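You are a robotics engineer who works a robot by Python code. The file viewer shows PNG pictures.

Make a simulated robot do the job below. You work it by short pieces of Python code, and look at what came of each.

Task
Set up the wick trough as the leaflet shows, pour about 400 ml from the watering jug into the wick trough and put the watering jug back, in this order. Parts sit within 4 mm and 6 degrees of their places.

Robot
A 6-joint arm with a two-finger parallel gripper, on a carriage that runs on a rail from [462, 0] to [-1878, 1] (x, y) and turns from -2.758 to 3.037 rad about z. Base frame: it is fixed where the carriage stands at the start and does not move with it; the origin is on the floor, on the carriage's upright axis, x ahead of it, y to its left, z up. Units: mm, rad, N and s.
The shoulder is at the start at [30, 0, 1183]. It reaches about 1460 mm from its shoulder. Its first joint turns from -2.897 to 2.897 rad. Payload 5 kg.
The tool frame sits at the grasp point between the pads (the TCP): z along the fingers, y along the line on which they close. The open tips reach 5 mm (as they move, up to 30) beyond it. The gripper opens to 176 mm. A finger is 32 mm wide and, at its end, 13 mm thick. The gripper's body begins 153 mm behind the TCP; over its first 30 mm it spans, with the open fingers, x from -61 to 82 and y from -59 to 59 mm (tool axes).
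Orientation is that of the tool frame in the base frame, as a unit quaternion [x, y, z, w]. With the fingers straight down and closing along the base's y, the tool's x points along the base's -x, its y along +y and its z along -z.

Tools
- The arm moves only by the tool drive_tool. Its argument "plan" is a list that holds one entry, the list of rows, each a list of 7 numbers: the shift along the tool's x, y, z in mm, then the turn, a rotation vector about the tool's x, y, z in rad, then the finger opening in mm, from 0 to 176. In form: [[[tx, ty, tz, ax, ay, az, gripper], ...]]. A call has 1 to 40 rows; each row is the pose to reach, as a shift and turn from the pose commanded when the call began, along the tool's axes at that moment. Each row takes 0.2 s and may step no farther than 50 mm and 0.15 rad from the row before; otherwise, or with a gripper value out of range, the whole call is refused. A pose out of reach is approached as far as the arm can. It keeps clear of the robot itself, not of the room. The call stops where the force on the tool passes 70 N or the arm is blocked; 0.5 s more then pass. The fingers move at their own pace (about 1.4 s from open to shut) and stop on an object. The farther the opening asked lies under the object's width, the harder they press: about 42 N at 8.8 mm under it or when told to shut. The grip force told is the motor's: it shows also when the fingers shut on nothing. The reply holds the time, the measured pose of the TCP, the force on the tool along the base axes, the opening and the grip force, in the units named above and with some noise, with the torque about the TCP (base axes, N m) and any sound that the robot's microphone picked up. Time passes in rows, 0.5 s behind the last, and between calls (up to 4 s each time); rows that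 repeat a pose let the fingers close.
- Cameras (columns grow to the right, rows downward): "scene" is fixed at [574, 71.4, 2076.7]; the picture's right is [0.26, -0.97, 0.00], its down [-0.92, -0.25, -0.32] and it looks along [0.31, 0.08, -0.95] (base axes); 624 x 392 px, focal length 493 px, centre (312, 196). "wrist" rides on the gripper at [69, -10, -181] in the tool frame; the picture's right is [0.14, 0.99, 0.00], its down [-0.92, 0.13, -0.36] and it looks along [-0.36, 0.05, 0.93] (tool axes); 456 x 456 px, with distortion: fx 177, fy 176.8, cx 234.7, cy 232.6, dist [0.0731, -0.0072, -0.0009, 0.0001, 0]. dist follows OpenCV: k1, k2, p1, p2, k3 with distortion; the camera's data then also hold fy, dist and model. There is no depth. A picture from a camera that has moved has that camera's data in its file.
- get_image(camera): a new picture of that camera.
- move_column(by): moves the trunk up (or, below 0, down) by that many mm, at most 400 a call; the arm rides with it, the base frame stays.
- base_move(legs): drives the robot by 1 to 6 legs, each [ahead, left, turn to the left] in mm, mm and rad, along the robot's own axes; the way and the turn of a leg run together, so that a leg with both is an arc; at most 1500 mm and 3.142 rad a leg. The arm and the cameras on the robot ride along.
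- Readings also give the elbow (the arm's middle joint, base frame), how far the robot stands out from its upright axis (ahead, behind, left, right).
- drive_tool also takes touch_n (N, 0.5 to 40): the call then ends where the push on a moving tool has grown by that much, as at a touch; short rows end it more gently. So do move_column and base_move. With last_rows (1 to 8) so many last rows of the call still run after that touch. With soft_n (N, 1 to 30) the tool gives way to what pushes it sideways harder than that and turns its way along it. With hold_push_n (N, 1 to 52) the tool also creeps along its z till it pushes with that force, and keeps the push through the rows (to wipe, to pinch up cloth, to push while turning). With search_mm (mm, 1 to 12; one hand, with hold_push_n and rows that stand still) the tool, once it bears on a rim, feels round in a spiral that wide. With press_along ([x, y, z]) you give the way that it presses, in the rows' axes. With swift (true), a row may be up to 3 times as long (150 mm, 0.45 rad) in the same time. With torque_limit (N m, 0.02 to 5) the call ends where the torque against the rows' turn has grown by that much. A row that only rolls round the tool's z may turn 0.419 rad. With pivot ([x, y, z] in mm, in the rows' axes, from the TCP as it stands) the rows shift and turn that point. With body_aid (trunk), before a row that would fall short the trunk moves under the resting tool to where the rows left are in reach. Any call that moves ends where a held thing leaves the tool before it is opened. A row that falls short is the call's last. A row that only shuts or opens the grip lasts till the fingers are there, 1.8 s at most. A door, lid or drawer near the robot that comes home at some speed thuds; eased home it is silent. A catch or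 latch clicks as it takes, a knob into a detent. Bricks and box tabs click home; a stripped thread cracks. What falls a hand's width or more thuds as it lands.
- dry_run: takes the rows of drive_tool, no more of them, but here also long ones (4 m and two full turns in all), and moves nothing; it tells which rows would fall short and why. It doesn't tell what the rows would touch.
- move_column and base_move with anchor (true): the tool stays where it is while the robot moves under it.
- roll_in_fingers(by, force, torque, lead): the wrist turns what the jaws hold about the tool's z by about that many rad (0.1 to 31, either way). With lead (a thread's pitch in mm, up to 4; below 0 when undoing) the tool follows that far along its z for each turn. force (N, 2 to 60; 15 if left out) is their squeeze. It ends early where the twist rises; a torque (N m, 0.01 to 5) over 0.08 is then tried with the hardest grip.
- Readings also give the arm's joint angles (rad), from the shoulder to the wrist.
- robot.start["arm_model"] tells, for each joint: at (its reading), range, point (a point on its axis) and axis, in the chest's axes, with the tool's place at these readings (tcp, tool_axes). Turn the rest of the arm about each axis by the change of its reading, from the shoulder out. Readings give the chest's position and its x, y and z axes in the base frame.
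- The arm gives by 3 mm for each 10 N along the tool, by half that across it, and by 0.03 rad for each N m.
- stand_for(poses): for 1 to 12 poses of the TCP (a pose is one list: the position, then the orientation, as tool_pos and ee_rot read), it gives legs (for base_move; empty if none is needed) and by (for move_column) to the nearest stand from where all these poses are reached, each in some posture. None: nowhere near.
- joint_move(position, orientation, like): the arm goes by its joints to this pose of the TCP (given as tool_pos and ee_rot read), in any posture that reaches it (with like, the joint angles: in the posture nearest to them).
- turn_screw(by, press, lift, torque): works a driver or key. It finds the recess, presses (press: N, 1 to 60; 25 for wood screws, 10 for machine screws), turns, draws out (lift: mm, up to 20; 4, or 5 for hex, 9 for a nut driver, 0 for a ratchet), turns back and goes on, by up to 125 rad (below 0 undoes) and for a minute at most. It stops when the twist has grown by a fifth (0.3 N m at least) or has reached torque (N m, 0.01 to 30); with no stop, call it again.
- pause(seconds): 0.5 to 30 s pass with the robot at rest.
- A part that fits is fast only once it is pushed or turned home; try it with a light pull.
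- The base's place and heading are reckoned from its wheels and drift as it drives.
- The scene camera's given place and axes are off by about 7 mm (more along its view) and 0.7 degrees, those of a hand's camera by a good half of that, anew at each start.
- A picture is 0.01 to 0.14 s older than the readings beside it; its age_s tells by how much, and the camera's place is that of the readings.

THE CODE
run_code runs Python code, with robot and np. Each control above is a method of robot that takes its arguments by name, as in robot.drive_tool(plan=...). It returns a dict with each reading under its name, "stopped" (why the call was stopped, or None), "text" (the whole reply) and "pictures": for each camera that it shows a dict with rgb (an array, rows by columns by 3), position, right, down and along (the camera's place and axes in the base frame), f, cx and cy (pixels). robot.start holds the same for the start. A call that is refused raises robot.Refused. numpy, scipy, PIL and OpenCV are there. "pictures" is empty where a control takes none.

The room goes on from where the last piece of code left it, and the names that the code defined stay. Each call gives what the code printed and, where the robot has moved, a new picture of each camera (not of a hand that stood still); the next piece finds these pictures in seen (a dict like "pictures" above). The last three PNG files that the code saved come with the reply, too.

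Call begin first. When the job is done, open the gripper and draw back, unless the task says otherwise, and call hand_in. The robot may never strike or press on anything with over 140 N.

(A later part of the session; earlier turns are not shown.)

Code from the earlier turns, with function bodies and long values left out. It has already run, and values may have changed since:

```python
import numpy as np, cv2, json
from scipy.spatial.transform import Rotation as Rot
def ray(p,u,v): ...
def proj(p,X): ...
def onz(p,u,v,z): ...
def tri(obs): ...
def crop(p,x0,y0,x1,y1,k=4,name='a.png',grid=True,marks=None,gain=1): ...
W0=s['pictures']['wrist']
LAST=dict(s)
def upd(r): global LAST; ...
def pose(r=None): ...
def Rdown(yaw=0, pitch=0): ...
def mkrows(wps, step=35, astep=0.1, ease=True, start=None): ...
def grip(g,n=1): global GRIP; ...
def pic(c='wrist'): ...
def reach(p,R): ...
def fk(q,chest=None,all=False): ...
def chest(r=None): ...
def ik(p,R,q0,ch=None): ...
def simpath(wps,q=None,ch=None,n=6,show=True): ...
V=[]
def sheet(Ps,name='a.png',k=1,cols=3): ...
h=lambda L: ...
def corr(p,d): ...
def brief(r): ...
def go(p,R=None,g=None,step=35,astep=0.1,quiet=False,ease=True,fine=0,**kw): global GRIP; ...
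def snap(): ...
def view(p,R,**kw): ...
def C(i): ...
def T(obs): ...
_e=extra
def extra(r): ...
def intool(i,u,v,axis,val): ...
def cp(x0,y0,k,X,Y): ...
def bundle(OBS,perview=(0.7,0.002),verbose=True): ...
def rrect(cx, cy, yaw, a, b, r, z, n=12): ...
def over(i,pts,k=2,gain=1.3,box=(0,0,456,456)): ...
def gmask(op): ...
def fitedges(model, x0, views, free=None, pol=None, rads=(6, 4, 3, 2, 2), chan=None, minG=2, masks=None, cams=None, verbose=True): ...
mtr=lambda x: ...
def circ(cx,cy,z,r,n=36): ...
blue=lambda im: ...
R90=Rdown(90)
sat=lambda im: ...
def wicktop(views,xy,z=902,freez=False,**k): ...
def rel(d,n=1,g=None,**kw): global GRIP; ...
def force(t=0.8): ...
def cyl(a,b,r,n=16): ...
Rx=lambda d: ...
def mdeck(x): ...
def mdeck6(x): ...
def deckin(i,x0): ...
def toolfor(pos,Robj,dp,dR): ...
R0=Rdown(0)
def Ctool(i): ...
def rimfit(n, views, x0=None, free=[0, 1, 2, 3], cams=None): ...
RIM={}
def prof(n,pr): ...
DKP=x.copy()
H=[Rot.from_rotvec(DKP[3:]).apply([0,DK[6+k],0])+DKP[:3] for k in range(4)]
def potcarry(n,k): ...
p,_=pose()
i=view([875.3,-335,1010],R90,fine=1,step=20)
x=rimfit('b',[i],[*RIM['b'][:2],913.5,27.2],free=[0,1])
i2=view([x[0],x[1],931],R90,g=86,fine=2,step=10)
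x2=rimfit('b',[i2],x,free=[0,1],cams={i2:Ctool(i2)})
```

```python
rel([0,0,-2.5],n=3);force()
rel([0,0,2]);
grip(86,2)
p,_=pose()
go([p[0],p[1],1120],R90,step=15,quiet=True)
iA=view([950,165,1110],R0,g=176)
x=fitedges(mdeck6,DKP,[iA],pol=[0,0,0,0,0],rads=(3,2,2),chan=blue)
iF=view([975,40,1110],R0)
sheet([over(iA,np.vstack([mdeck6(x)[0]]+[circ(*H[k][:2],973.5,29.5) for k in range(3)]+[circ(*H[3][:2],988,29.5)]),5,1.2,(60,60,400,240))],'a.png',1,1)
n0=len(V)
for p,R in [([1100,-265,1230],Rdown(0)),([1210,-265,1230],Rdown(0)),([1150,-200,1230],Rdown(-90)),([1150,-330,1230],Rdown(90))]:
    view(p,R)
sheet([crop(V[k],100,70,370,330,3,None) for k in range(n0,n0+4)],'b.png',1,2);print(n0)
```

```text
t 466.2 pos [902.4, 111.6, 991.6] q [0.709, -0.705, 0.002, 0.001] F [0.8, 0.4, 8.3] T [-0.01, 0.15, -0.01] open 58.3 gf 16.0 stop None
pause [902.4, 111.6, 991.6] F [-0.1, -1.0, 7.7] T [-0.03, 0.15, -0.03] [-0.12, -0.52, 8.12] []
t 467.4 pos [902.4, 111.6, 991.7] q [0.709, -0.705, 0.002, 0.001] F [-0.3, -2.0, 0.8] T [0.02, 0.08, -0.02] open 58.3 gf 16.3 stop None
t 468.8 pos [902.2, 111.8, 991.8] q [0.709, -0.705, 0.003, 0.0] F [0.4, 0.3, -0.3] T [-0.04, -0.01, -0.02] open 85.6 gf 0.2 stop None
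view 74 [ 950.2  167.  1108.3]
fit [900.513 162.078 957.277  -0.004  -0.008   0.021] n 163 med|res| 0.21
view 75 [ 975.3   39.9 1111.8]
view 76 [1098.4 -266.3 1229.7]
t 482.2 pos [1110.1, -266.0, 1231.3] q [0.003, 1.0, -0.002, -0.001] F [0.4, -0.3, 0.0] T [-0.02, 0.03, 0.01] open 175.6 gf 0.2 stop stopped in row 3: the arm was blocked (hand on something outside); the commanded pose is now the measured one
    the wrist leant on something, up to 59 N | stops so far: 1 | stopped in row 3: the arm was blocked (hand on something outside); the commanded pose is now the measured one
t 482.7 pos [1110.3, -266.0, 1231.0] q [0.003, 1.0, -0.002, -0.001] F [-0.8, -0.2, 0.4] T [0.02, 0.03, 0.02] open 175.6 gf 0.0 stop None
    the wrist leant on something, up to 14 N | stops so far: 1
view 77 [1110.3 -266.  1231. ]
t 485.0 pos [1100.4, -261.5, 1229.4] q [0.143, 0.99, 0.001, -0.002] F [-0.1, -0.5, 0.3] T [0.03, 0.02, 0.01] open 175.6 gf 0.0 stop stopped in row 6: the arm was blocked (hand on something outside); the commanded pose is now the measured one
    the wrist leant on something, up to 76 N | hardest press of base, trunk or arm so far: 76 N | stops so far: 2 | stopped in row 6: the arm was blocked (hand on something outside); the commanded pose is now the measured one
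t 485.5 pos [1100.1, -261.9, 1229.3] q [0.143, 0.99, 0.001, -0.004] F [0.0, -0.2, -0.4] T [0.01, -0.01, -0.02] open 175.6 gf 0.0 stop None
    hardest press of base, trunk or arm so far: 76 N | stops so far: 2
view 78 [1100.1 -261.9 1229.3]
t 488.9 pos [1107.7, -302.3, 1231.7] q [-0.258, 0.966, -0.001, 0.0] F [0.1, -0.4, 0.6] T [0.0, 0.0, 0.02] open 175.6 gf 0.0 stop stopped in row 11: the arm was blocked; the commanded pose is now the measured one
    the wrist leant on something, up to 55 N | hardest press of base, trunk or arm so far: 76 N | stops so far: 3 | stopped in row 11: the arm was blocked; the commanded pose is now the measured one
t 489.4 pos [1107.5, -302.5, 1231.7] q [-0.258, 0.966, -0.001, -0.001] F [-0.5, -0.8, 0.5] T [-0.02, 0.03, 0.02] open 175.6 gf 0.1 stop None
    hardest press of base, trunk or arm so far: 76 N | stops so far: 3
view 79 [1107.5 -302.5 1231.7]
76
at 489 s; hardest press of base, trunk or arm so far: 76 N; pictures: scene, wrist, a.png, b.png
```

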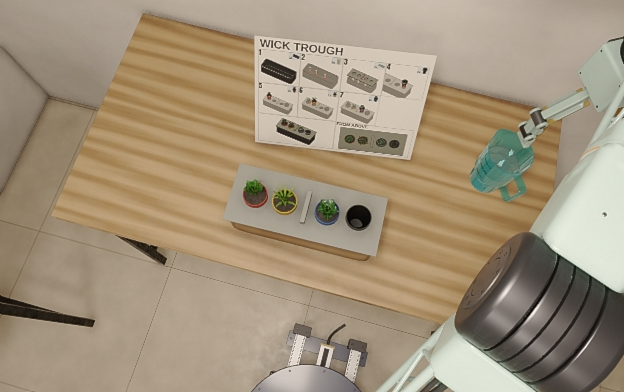

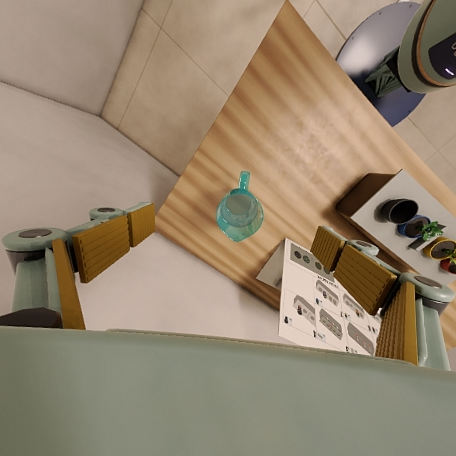

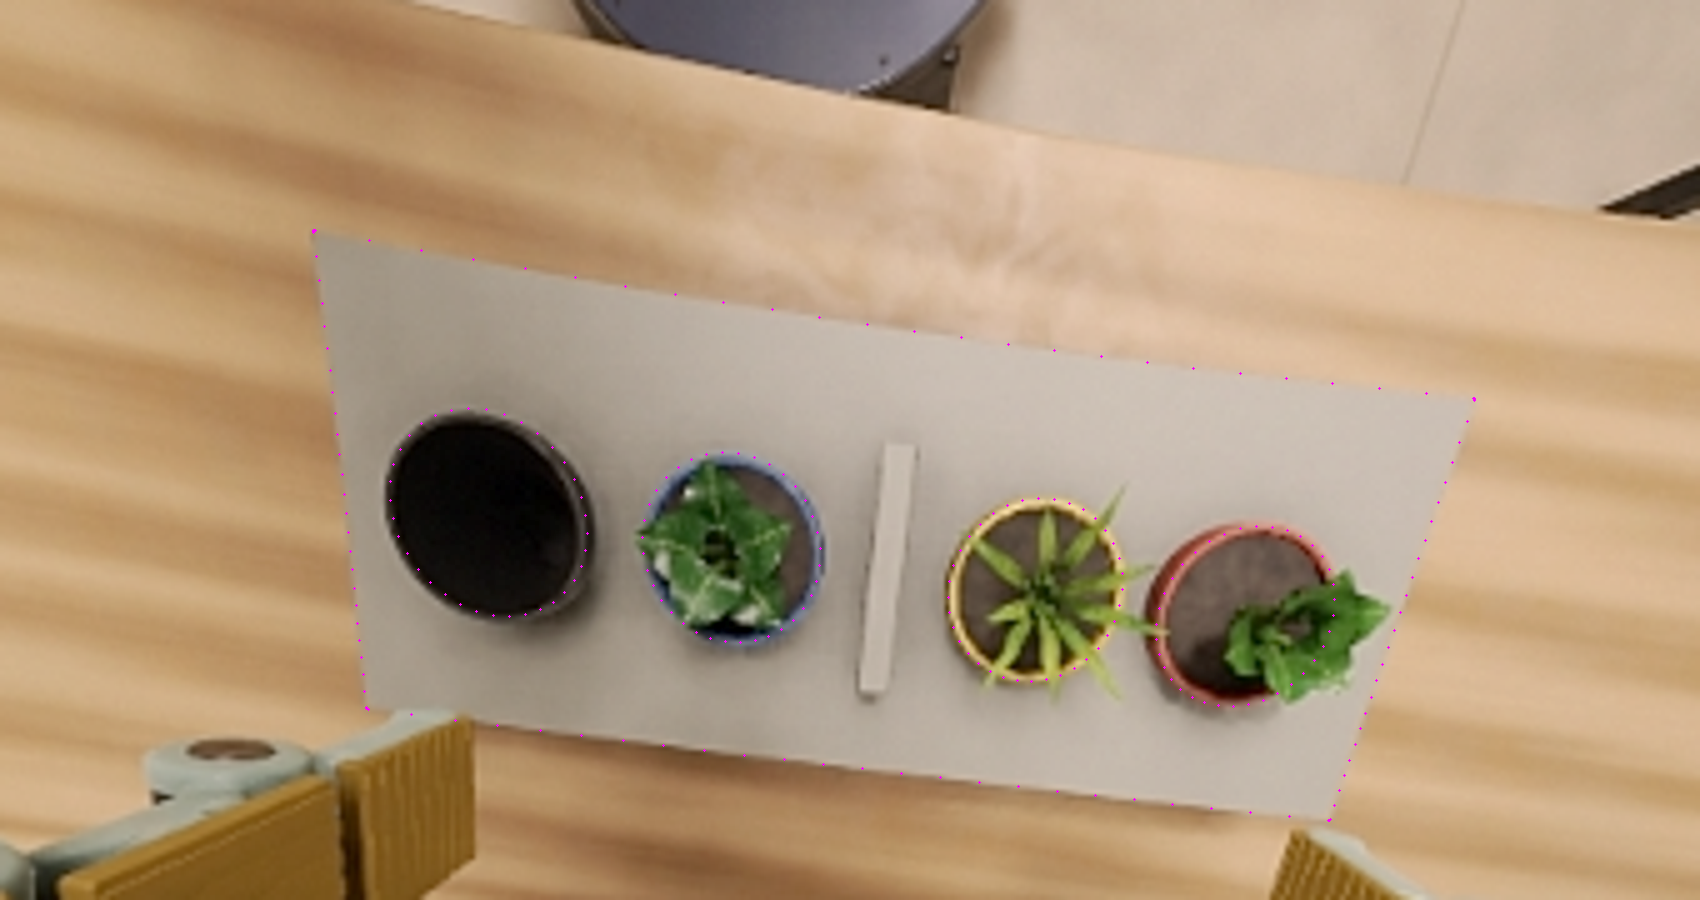

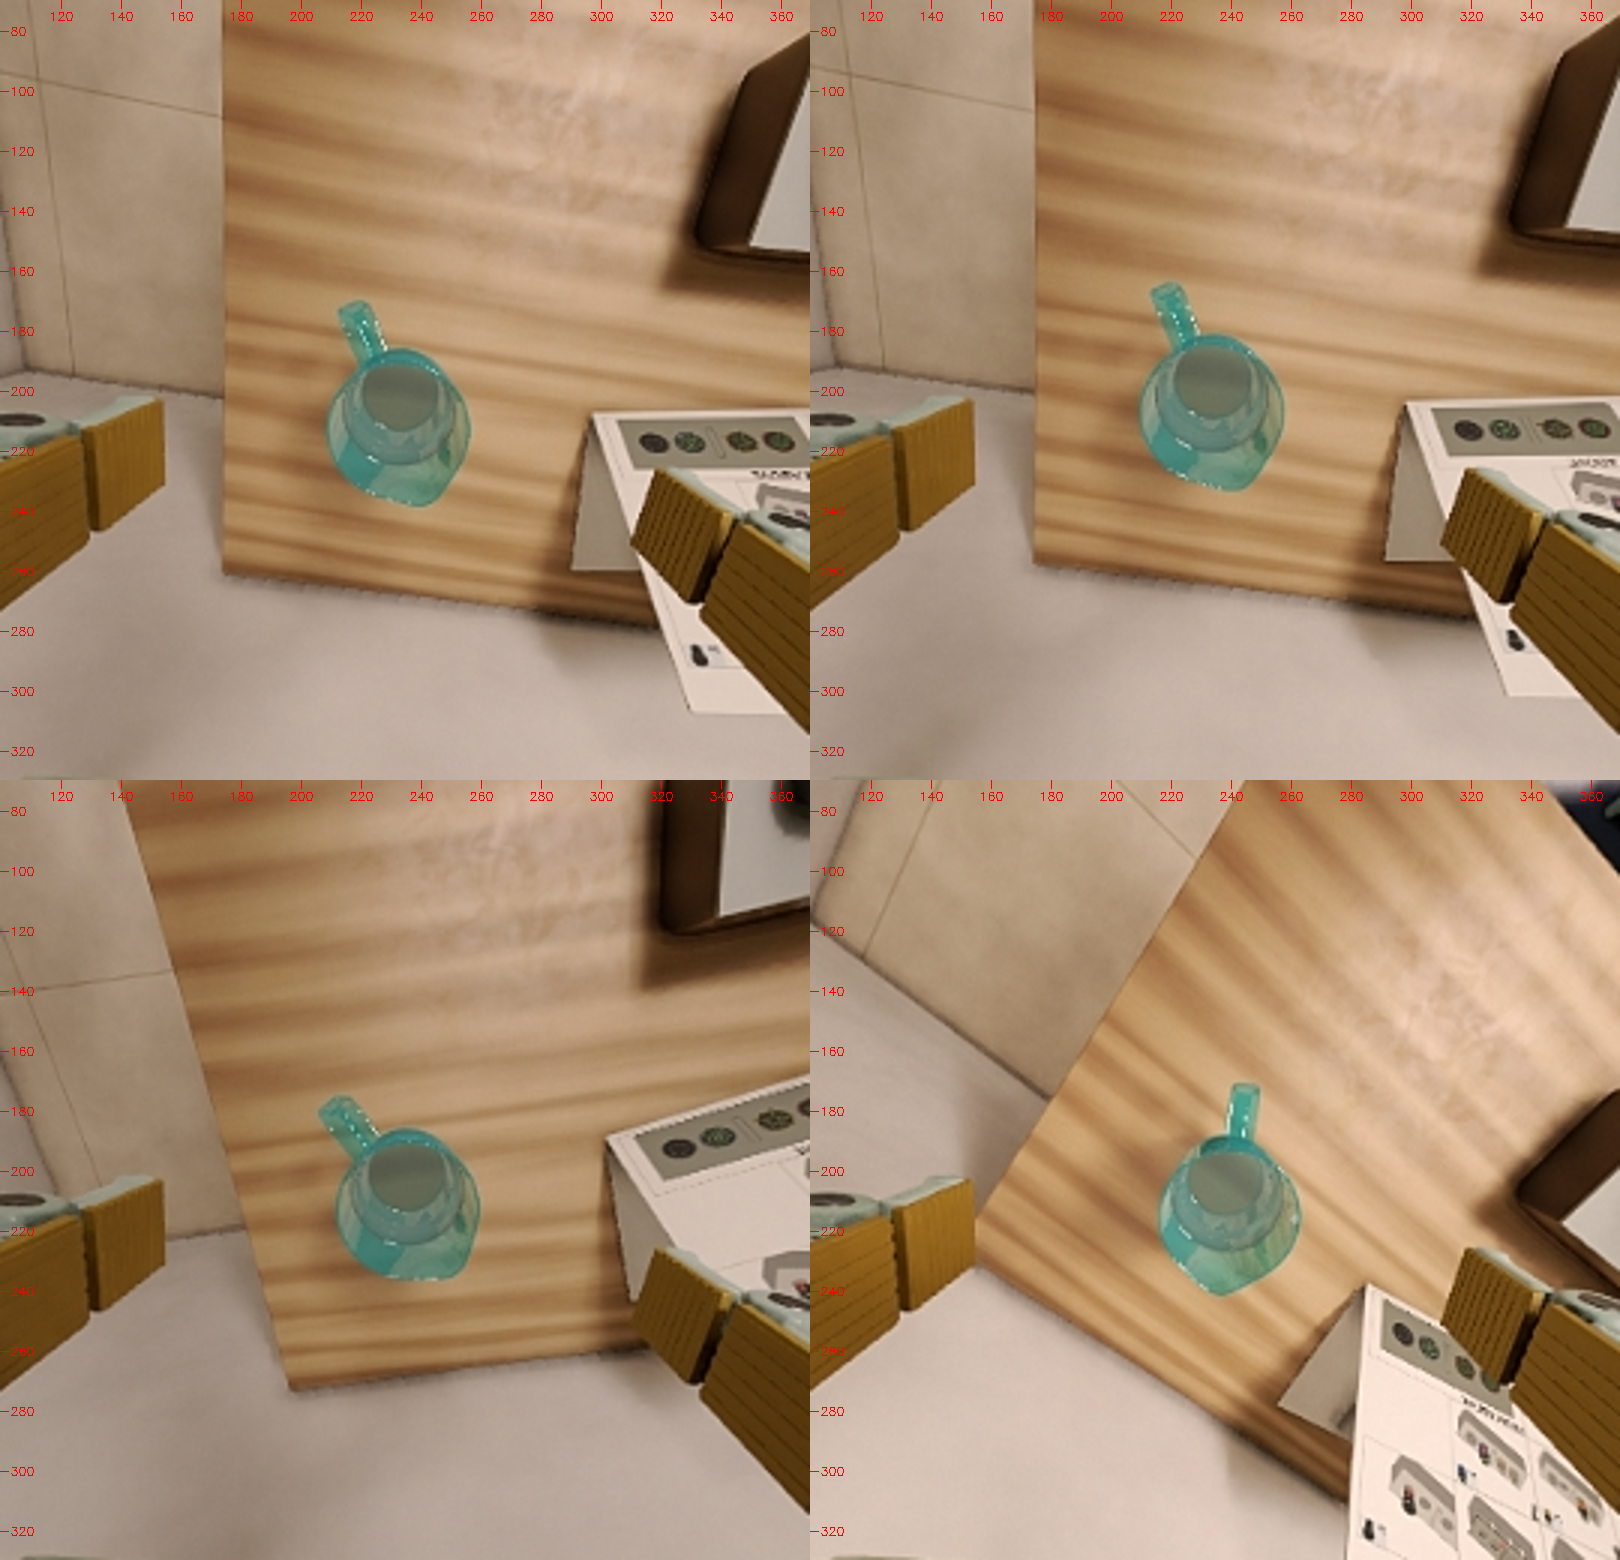

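```python
_go=go
class Bump(Exception): pass
def extra(r): return [l for l in _e(r) if not l.startswith(('mean force','hardest press','stops so far'))]
def go(*a,**k):
    r=_go(*a,**k)
    t=r['text']
    if 'leant' in t or 'blocked' in t or 'out of reach' in t or (r['stopped'] and 'touch_n' not in k): raise Bump(t)
    return r
go([980,-290,1200],pose()[1],step=15)
print(LAST['text'])
for k in (77,78,79): print(fk(V[k]['q'],all=True)[2][2:])
```

```text
t 492.0 pos [979.9, -289.5, 1201.6] q [-0.258, 0.966, -0.003, -0.001] F [-0.1, -0.1, 0.7] T [-0.03, -0.01, -0.03] open 175.6 gf 0.0 stop None
clock: 492.0
tool_pos: [979.9, -289.5, 1201.6]
ee_rot: [-0.258, 0.966, -0.003, -0.001]
contact_force: [-0.1, -0.1, 0.7]
ft_torque: [-0.03, -0.01, -0.03]
opening: 175.6
grip_force: 0.0
joint angles: [0.422, 0.307, 0.0, 1.627, -0.003, 1.206, -0.949]
elbow: [565.6, -99.6, 1659.7]
joints allow a turn about the tool's z of: [3.84, -1.92]
trunk travel left (down, up): [-20.0, 330.0]
robot x, y, heading: [318.4, -1.5, -0.01]
stands out: [732.0, 2427.0, 352.0, 393.0]
chest position: [319.1, -0.1, 1053.2]
chest axes: [[1.0, -0.0071, 0.0001], [0.0071, 1.0, 0.0], [-0.0001, 0.0, 1.0]]
hardest press of base, trunk or arm so far: 76 N
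stops so far: 3
[[ 667.952 -110.649 1608.411]
 [ 815.567 -162.094 1623.646]
 [1112.021 -265.407 1562.197]
 [1111.853 -265.554 1492.197]]
[[ 658.979 -107.522 1614.09 ]
 [ 806.793 -159.037 1626.979]
 [1102.344 -262.035 1560.828]
 [1101.847 -261.849 1490.83 ]]
[[ 670.45  -126.196 1603.613]
 [ 815.66  -183.413 1621.191]
 [1108.571 -298.823 1564.458]
 [1108.331 -298.938 1494.458]]
at 492 s; hardest press of base, trunk or arm so far: 76 N; pictures: scene, wrist
```

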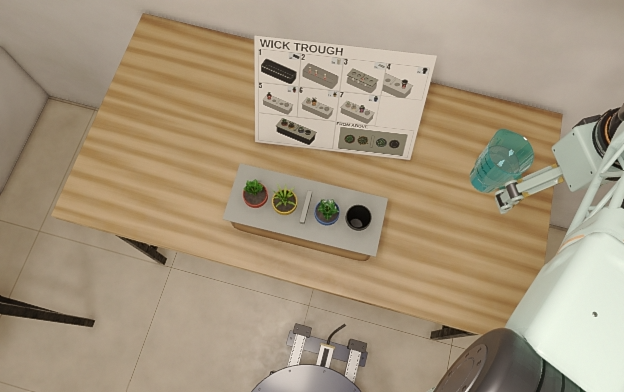

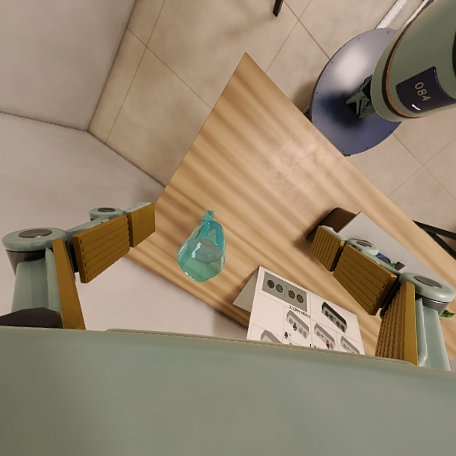

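```python
iJ=snap()
for k in range(57,len(V)):
    print(k,V[k]['tp'],proj(C(k),[[1140,-265,850],[1140,-265,1080]]).round().ravel())
def jcrop(k,sz=80,sc=5,pts=None,gain=1):
    u,v=proj(C(k),[1125,-275,980])[0];u=int(np.clip(u,sz,456-sz));v=int(np.clip(v,sz,456-sz))
    print(k,'origin',u-sz,v-sz)
    return crop(C(k),u-sz,v-sz,u+sz,v+sz,sc,None,marks=None if pts is None else proj(C(k),pts),gain=gain)
sheet([jcrop(k,75,6) for k in (57,59,60,79)],'a.png',1,2)
sheet([jcrop(k,100,4) for k in (54,61,66,70)],'b.png',1,2)
```

```text
57 [ 949.5  -61.8 1119.8] [155. 249.  90. 315.]
58 [ 899.7 -248.4 1119.8] [219. 271. 207. 346.]
59 [ 859.7 -129.2 1100.6] [299. 281. 349. 370.]
60 [1000.7 -201.6 1199.6] [209. 229. 194. 269.]
61 [ 967.5 -101.  1001.9] [132.  68.  17.   7.]
62 [ 968.3 -100.3  930.8] [     96.      30. -632683. -554074.]
63 [ 967.5 -100.5  958.7] [   114.     49. 288005. 270295.]
64 [ 899.5  287.4 1055.9] [    130.    -173. -139019. -463052.]
65 [ 949.7  164.7 1111.8] [  58.  239. -111.  310.]
66 [ 835.6 -219.4 1009.6] [  55.  143. -323.  116.]
67 [ 837.2 -216.5  931.5] [    -3.    137. 333222.  37087.]
68 [ 836.1 -216.4  959.8] [  20.  137. 6961. 1262.]
69 [ 900.5  212.3 1053.3] [       67.      -312. -19958280. -54289858.]
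70 [ 874.  -336.2 1009.7] [  95.  215. -163.  306.]
71 [ 875.6 -329.3  931.3] [ 57. 227.  63. 278.]
72 [ 877.  -331.9  961.6] [  73.  222. -316.  371.]
73 [ 899.8  109.1 1054.3] [     71.    -173. 1180842. 2376433.]
74 [ 950.2  167.  1108.3] [  58.  241. -113.  313.]
75 [ 975.3   39.9 1111.8] [112. 236.   1. 301.]
76 [1098.4 -266.3 1229.7] [234. 200. 234. 223.]
77 [1110.3 -266.  1231. ] [235. 196. 234. 217.]
78 [1100.1 -261.9 1229.3] [236. 200. 237. 222.]
79 [1107.5 -302.5 1231.7] [238. 202. 240. 225.]
80 [ 980.3 -289.6 1201.4] [211. 232. 197. 274.]
57 origin 47 194
59 origin 236 243
60 origin 123 165
79 origin 164 130
54 origin 0 188
61 origin 0 0
66 origin 0 18
70 origin 0 138
at 492 s; hardest press of base, trunk or arm so far: 76 N; pictures: scene, wrist, a.png, b.png
```

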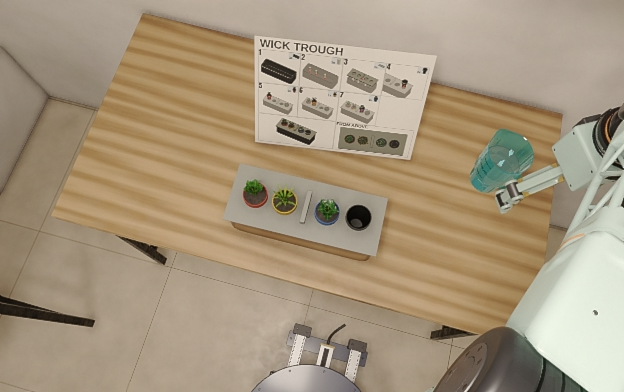

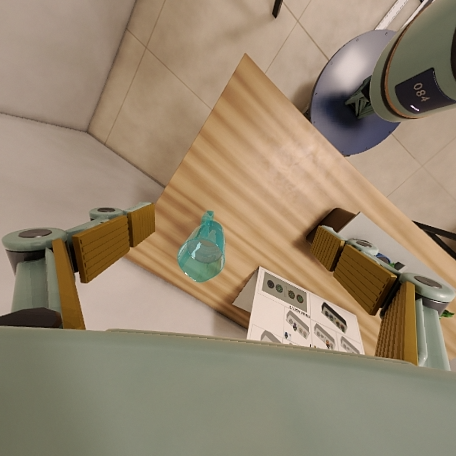

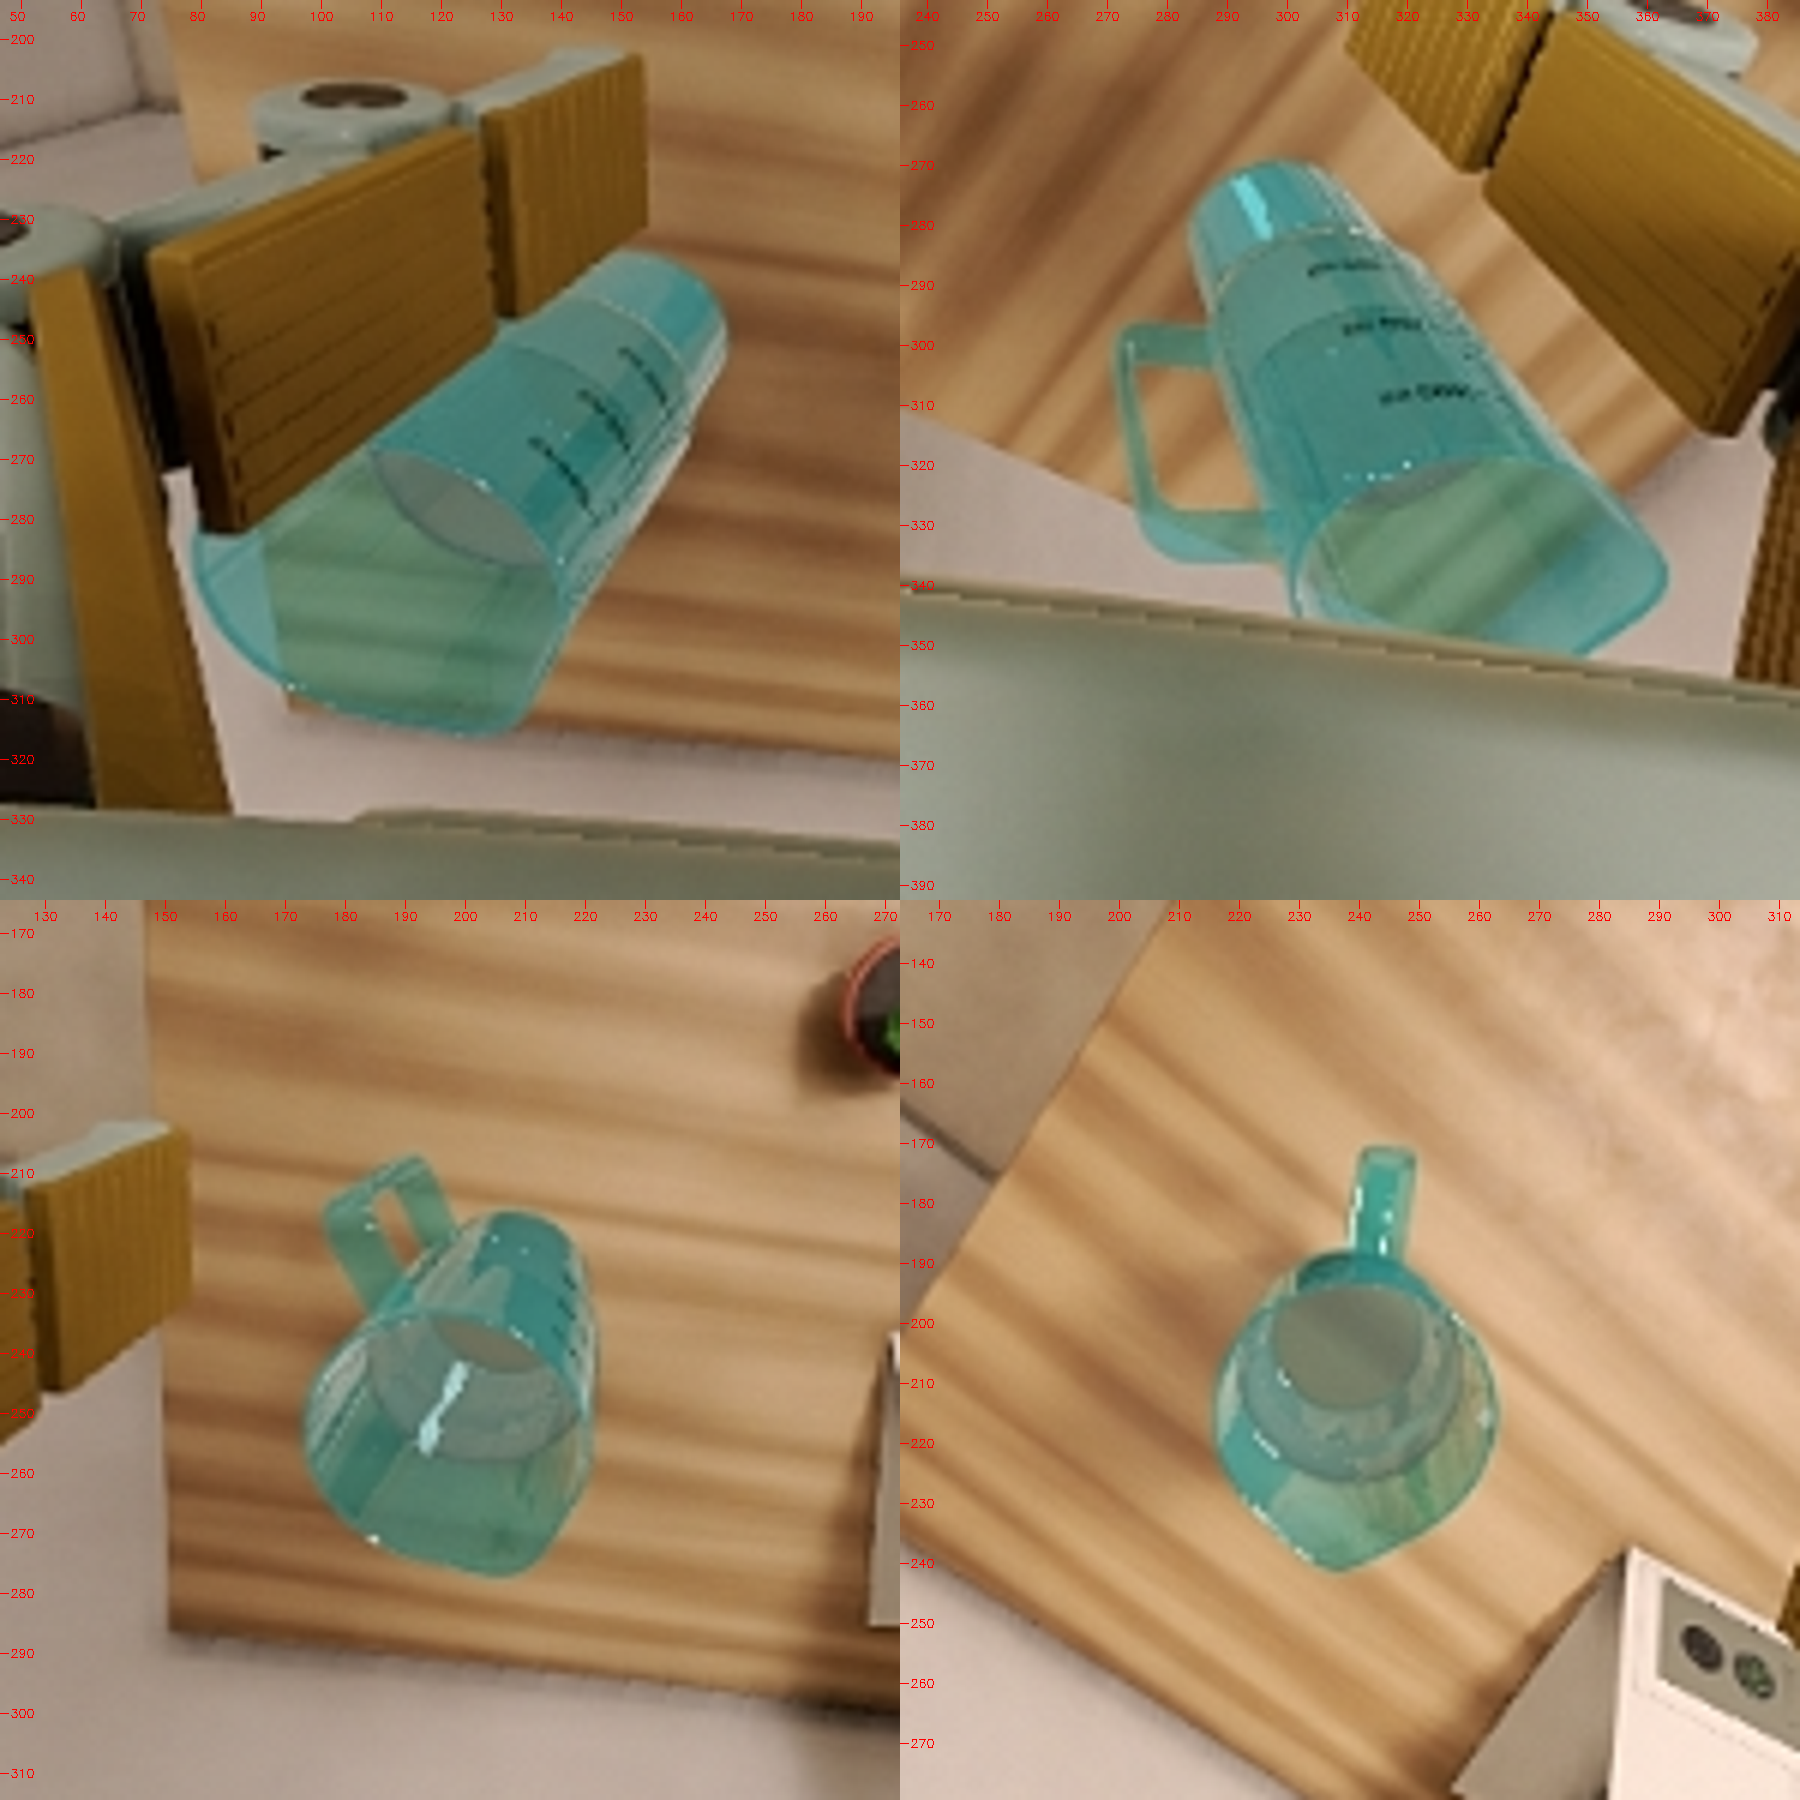

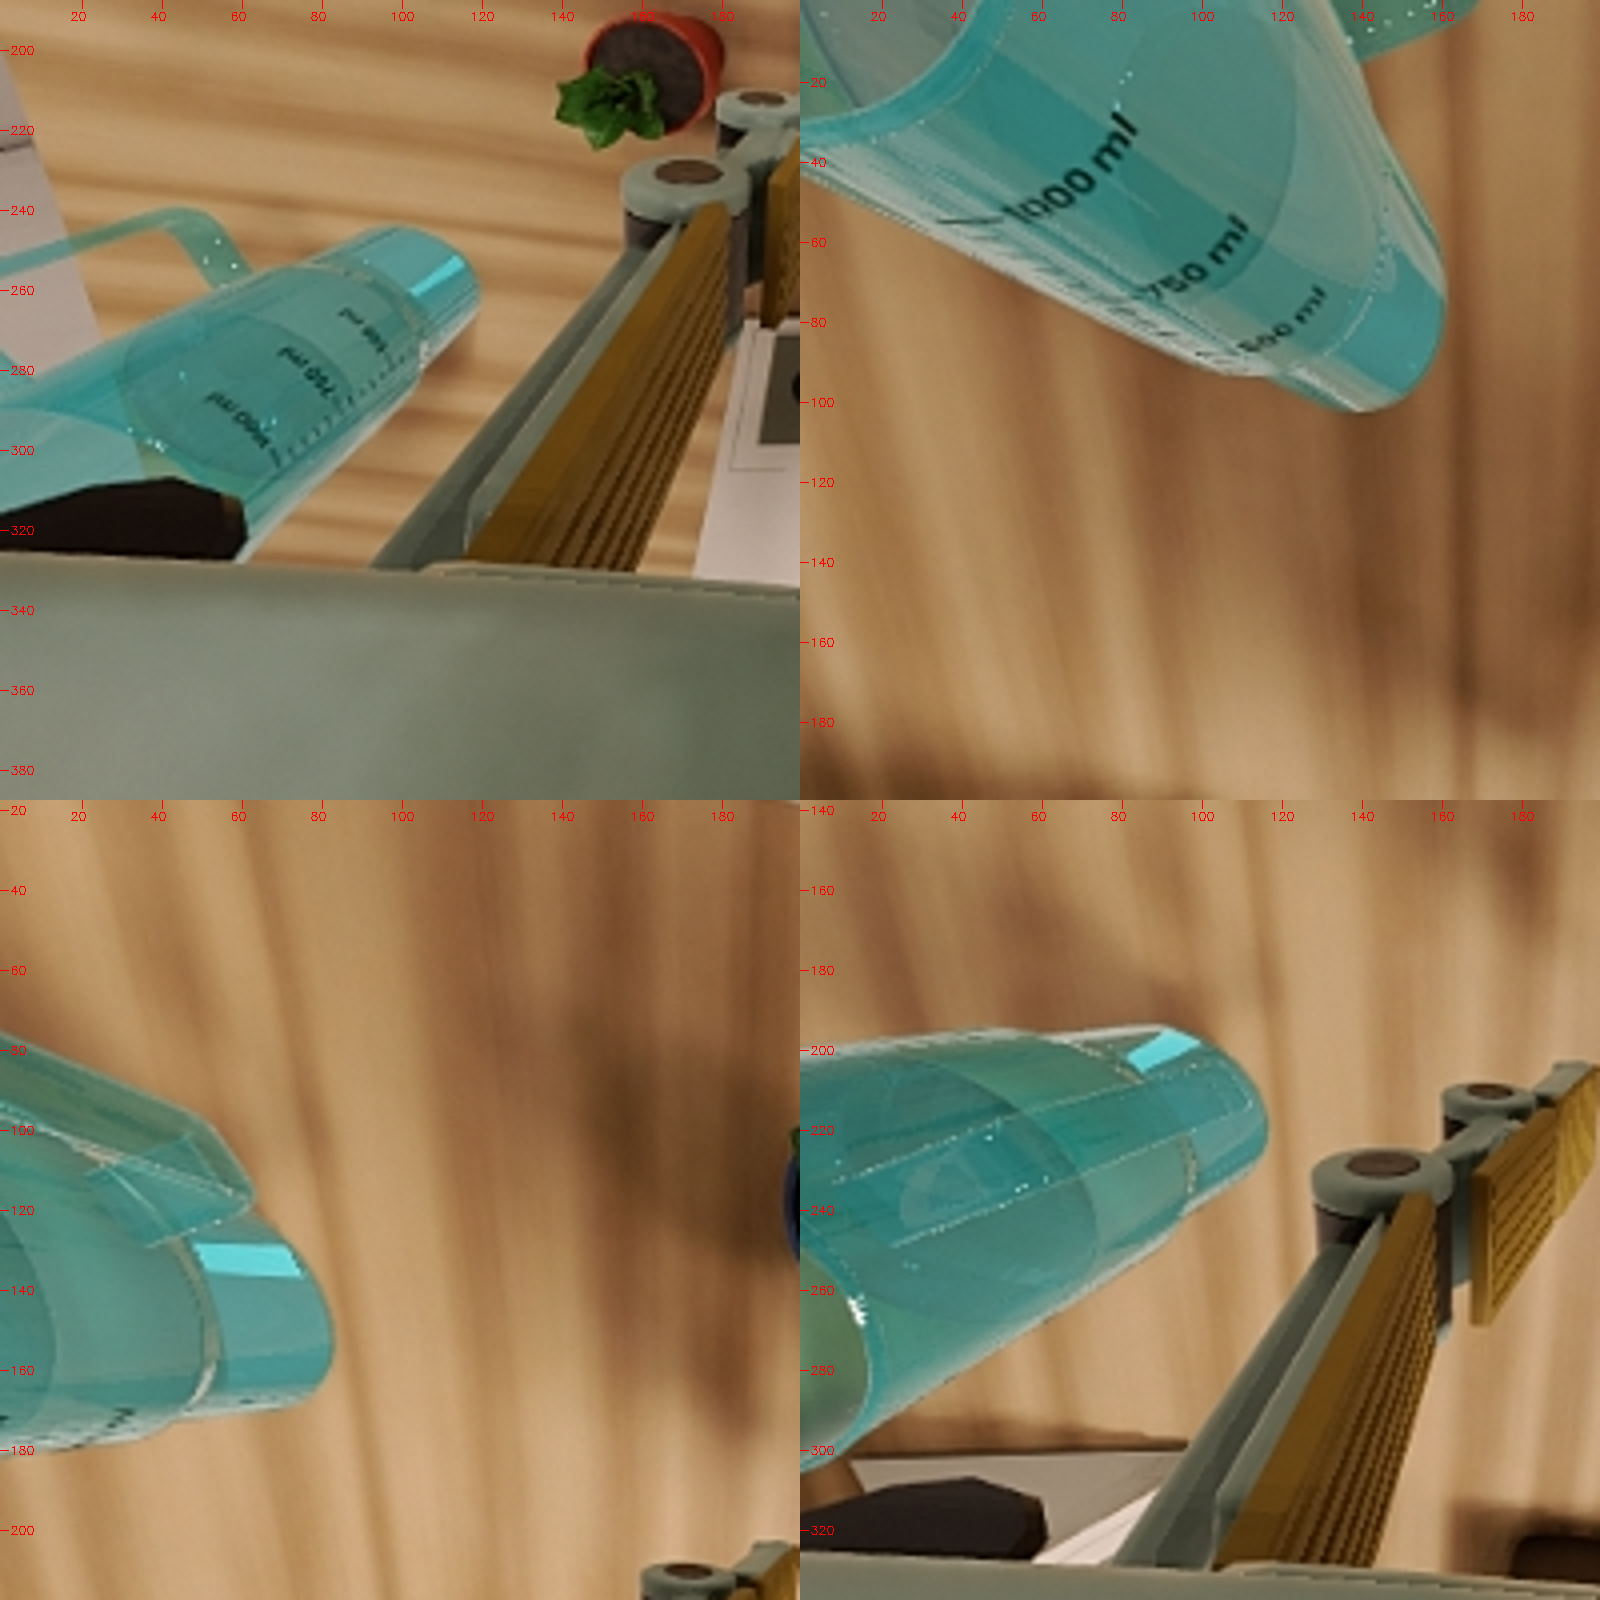

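```python
O={57:(47,194),59:(236,243),60:(123,165),79:(164,130)}
def jp(k,X,Y): return (k,*cp(*O[k],6,X%900,Y%900))
print('spout',T([jp(57,500,737),jp(59,1668,578),jp(60,507,1576),jp(79,1338,1571)]))
print('handle top',T([jp(59,1143,535),jp(60,340,1202),jp(79,1388,1152)]))
print('handle bot',T([jp(59,1122,338),jp(60,405,1162),(54,*cp(0,188,4,178,218))]))
def jrim(cx,cy,z,r,ang,sp,wd,n=72):
    t=np.arange(n)*2*np.pi/n-np.pi;rr=r+sp*np.exp(-(t/wd)**2)
    return np.c_[cx+rr*np.cos(t+ang),cy+rr*np.sin(t+ang),np.full(n,z)]
teal=lambda im:(im[...,0]-0.6*im[...,1]-0.2*im[...,2])*1.0
JR=fitedges(lambda x:[jrim(*x)],[1133,-262,1062,50,0.47,8,0.3],[76,77,78,79,80,60,57,58],pol=[1],chan=teal,rads=(4,3,2,2),minG=5)
M=np.vstack([jrim(*JR),circ(*JR[:2],849,41),circ(*JR[:2],905,42),circ(*JR[:2],907,46)])
sheet([jcrop(k,75,6,M) for k in (57,59,60,79)],'a.png',1,2)
```

```text
spout (array([1191.363, -237.002, 1029.15 ]), [2.6, 3.3, 4.5, 2.6])
handle top (array([1055.345, -316.909, 1009.615]), [2.1, 0.9, 1.6])
handle bot (array([1060.866, -310.839,  925.54 ]), [3.3, 1.5, 2.9])
fit [1135.836 -268.144 1028.841   54.344    0.511    9.236    0.347] n 441 med|res| 0.24
57 origin 47 194
59 origin 236 243
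60 origin 123 165
79 origin 164 130
at 492 s; hardest press of base, trunk or arm so far: 76 N; pictures: a.png
```

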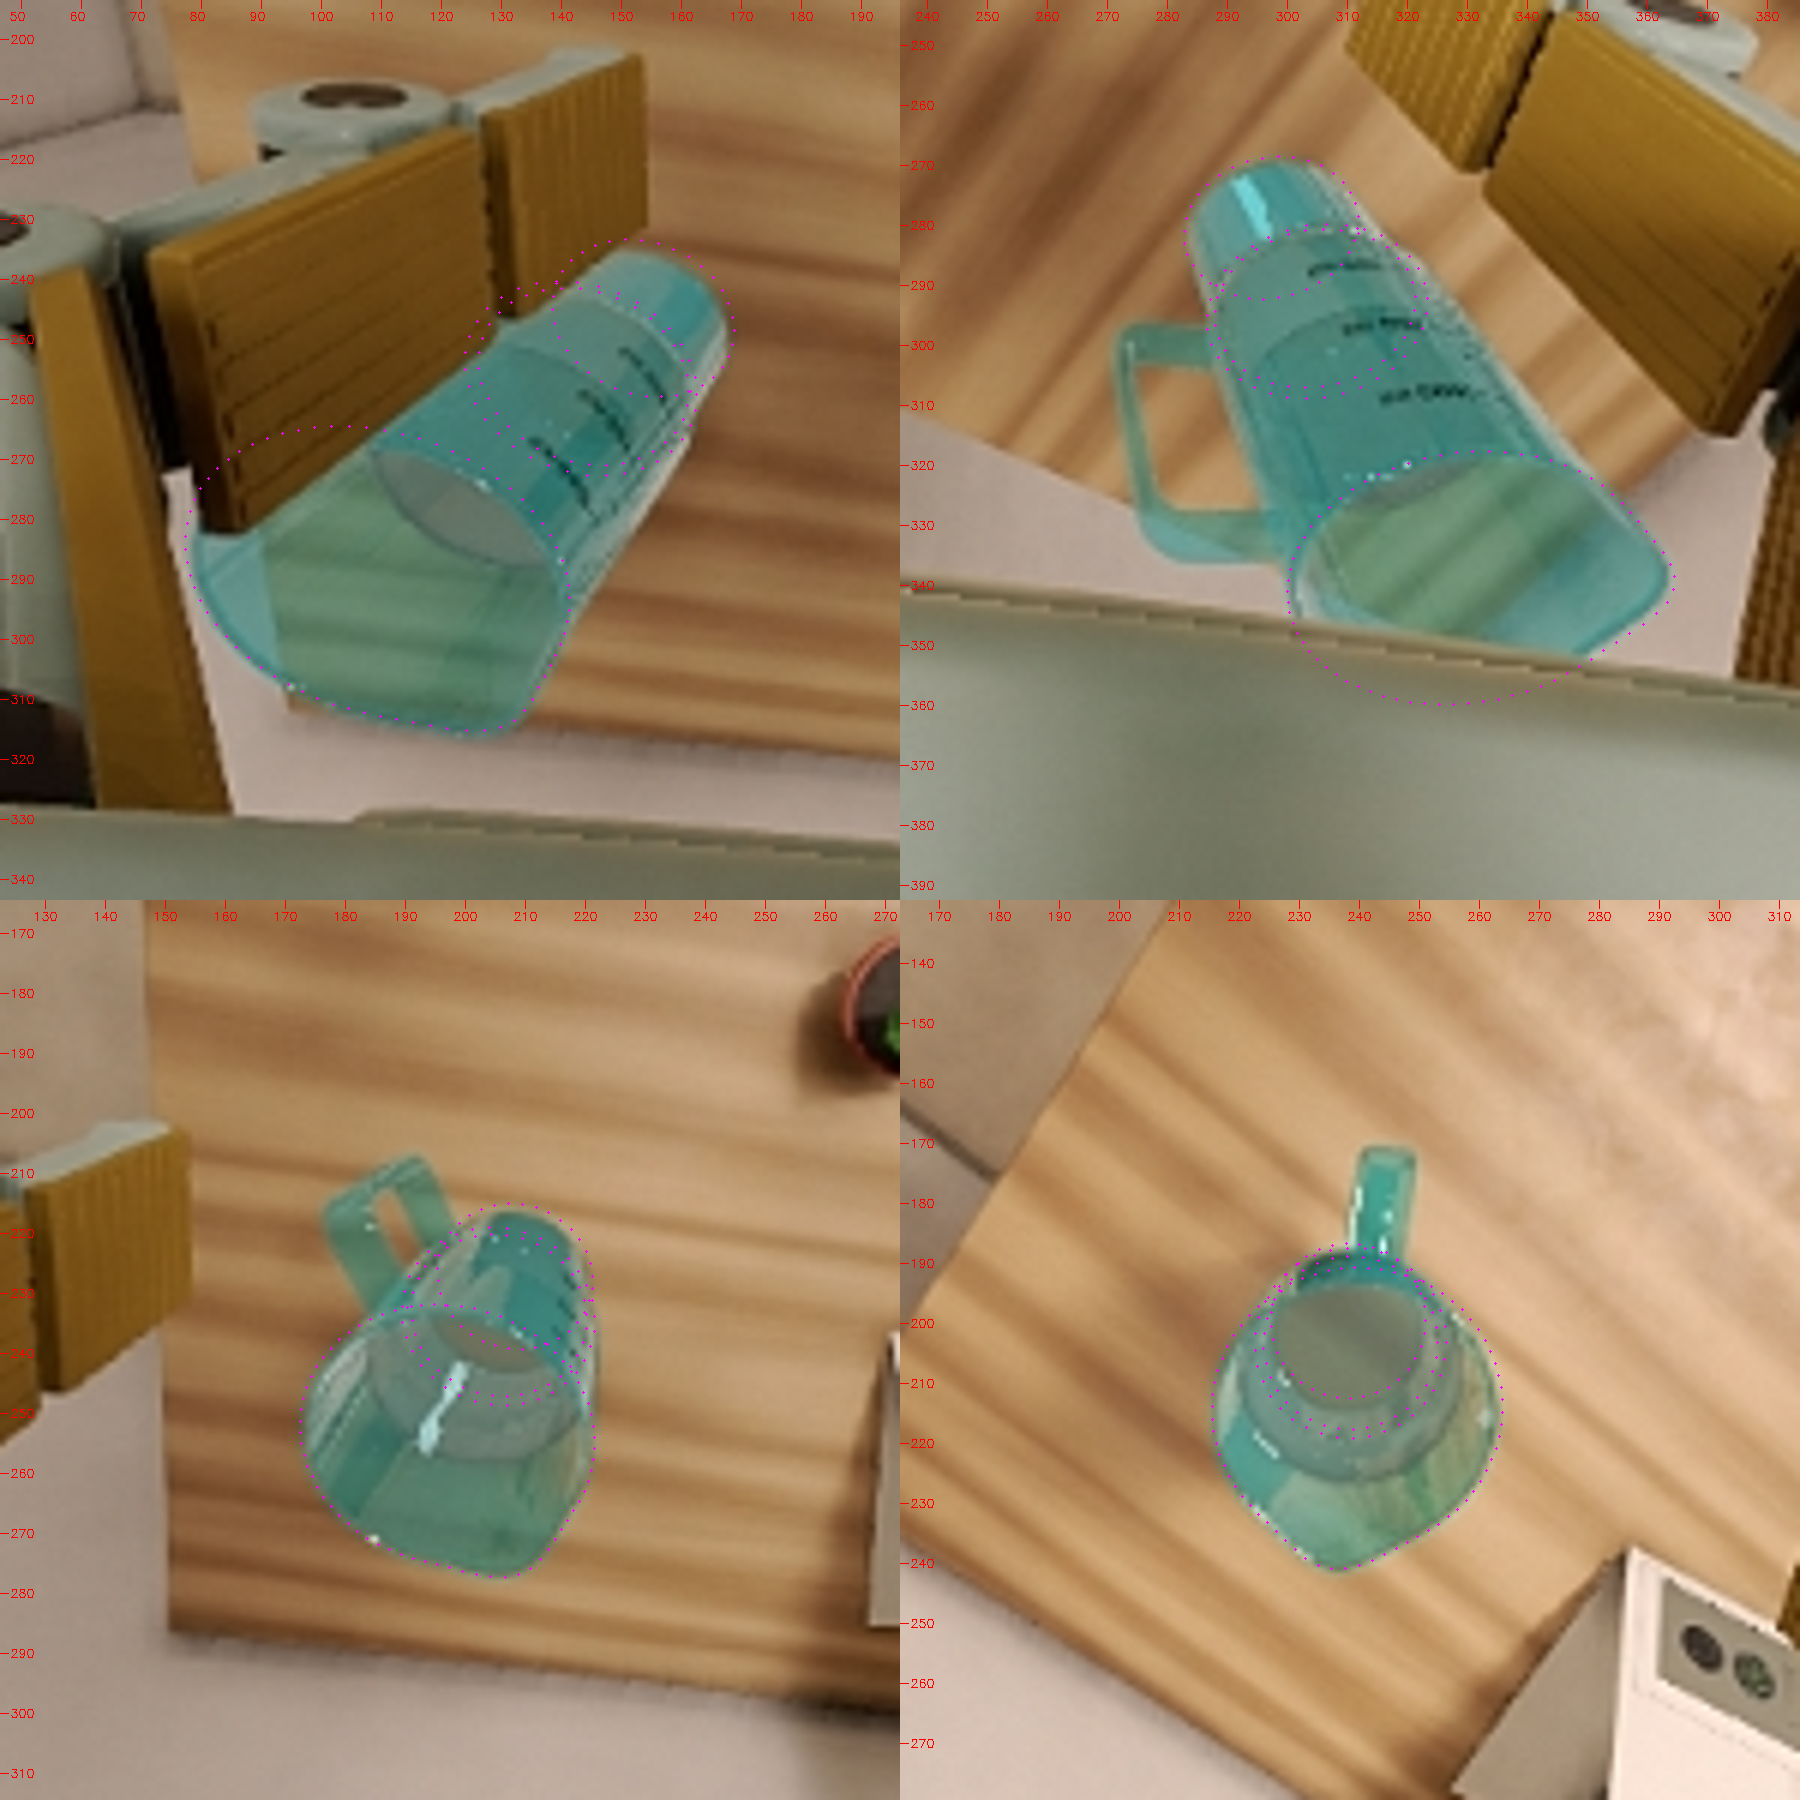

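```python
CH=chest()
JC=np.array([1135.8,-268.1,849.]);JA=29.6
def Rjug(psi,tilt): return Rot.from_euler('z',psi,degrees=True)*Rot.from_euler('y',tilt,degrees=True)
def Rg(down,top=True): # tool in jug frame (jug x = spout, z = up)
    R=Rdown(0,90-down)
    return R*Rot.from_euler('z',180,degrees=True) if top else R
LIP=np.array([62.5,0,180.])
for top in (True,False):
  for down in (30,):
    G=Rg(down,top);gp=np.array([-4,0,73.])
    def toolat(psi,tilt,lip): R=Rjug(psi,tilt);return (np.array(lip)+R.apply(gp-LIP),R*G)
    Rp=Rjug(JA,0)*G;pg_=JC+Rjug(JA,0).apply(gp)
    wps=[]
    if top: wps+=[([900,-330,1150],Rdown(-60)),([900,-330,1150],Rdown(-150.4))]
    wps+=[(pg_-Rp.apply([0,0,200])+[0,0,50],Rp),(pg_-Rp.apply([0,0,150]),Rp),(pg_,Rp),(pg_+[0,0,100],Rp),toolat(80,0,[895,-90,1120]),toolat(80,30,[898,-10,1060]),toolat(80,55,[900,27,1010]),toolat(80,80,[900,27,1005])]
    print(top,down);q=np.array(LAST['joint angles'])
    for w in wps:
        q=simpath([w],q,n=10);print('      wrist',fk(q,all=True)[2][4].round())
```

```text
True 30
[ 900. -330. 1150.] q [ 0.532  0.256  1.817 -0.     1.068  0.508] err 0.0 margin 0.75 min|q5| 1.07
      wrist [ 900. -330. 1483.]
[ 900. -330. 1150.] q [ 0.532  0.256  1.817 -0.     1.068  2.086] err 0.0 margin 0.75 min|q5| 1.07
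      wrist [ 900. -330. 1483.]
[ 981.721 -355.629 1072.   ] q [0.909 0.474 2.1   1.376 1.064 0.656] err 0.0 margin 0.47 min|q5| 0.85
      wrist [ 731. -498. 1238.]
[1019.371 -334.241  997.   ] q [0.842 0.583 2.122 1.51  1.015 0.509] err 0.0 margin 0.44 min|q5| 1.01
      wrist [ 769. -477. 1163.]
[1132.322 -270.076  922.   ] q [0.652 0.721 2.053 1.734 0.944 0.421] err 0.0 margin 0.45 min|q5| 0.94
      wrist [ 882. -413. 1088.]
[1132.322 -270.076 1022.   ] q [0.652 0.583 2.024 1.612 0.927 0.627] err 0.0 margin 0.51 min|q5| 0.93
      wrist [ 882. -413. 1188.]
[ 883.452 -155.49  1013.   ] q [0.729 0.577 2.073 0.851 1.346 0.422] err 0.0 margin 0.49 min|q5| 0.98
      wrist [ 833. -440. 1179.]
[ 878.709 -119.403 1000.585] q [0.507 0.353 2.173 0.638 0.914 0.758] err 0.0 margin 0.39 min|q5| 0.91
      wrist [ 850. -283. 1289.]
[ 878.156  -96.881 1003.101] q [0.227 0.253 2.203 0.136 0.694 1.406] err 0.0 margin 0.36 min|q5| 0.69
      wrist [ 873. -125. 1335.]
[ 879.697  -88.146 1051.909] q [-0.051  0.234  2.148 -0.444  0.889  2.094] err 0.0 margin 0.37 min|q5| 0.70
      wrist [ 900.   24. 1365.]
False 30
[ 981.721 -355.629 1072.   ] q [ 0.909  0.473  2.1    1.377  1.064 -2.486] err 0.0 margin 0.47 min|q5| 0.86
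      wrist [ 731. -498. 1238.]
[1019.371 -334.241  997.   ] q [ 0.842  0.583  2.122  1.51   1.015 -2.633] err 0.0 margin 0.37 min|q5| 1.01
      wrist [ 769. -477. 1163.]
[1132.322 -270.076  922.   ] q [ 0.652  0.721  2.054  1.735  0.944 -2.721] err 0.0 margin 0.28 min|q5| 0.94
      wrist [ 882. -412. 1088.]
[1132.322 -270.076 1022.   ] q [ 0.652  0.583  2.025  1.612  0.927 -2.515] err 0.0 margin 0.30 min|q5| 0.93
      wrist [ 882. -412. 1188.]
[ 883.452 -155.49  1013.   ] q [ 0.73   0.577  2.073  0.851  1.346 -2.72 ] err 0.0 margin 0.28 min|q5| 0.98
      wrist [ 833. -439. 1179.]
[ 878.709 -119.403 1000.585] q [ 0.507  0.353  2.173  0.638  0.913 -2.384] err 0.0 margin 0.30 min|q5| 0.91
      wrist [ 850. -283. 1289.]
[ 878.156  -96.881 1003.101] q [ 0.227  0.253  2.204  0.136  0.694 -1.736] err 0.0 margin 0.36 min|q5| 0.69
      wrist [ 873. -125. 1335.]
[ 879.697  -88.146 1051.909] q [-0.051  0.234  2.148 -0.444  0.889 -1.047] err 0.0 margin 0.37 min|q5| 0.70
      wrist [ 899.   24. 1365.]
at 492 s; hardest press of base, trunk or arm so far: 76 N; pictures: none, as the robot has not moved
```

```python
print('wall foot',onz(C(iJ),88,132,0),onz(C(iJ),142,3,0),onz(W0,115,240,0),onz(W0,100,90,0))
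print('other table legs',onz(W0,195,91,0),onz(W0,105,70,0),onz(C(iJ),276,16,0))
G=Rg(30,True);gp=np.array([-4,0,73.])
RP=Rjug(JA,0)*G;PG=JC+Rjug(JA,0).apply(gp)
go([900,-330,1150],Rdown(-60),step=20)
go([900,-330,1150],Rdown(-150.4),step=20)
i1=view(PG-RP.apply([0,0,220])+[0,0,50],RP,step=15,astep=0.06)
print(LAST['joint angles'])
```

```text
wall foot [ 1387.502 -1192.166     0.   ] [  637.675 -1171.19      0.   ] [ 1391.355 -1233.096     0.   ] [  327.733 -1194.722     0.   ]
other table legs [ 231.123 -600.159    0.   ] [  222.476 -1147.396     0.   ] [ 236.231 -590.27     0.   ]
t 496.5 pos [901.0, -329.7, 1146.9] q [0.499, 0.866, 0.002, 0.003] F [-1.2, 0.4, 0.0] T [-0.04, -0.01, 0.0] open 175.6 gf 0.1 stop None
t 500.3 pos [898.5, -330.4, 1150.9] q [0.967, 0.253, -0.001, -0.002] F [-1.2, 0.9, 0.6] T [0.03, -0.02, -0.02] open 175.6 gf 0.1 stop None
view 81 [ 966.5 -362.4 1081.8]
[0.934, 0.459, 0.0, 2.094, 1.344, 1.082, 0.675]
at 505 s; hardest press of base, trunk or arm so far: 76 N; pictures: scene, wrist
```

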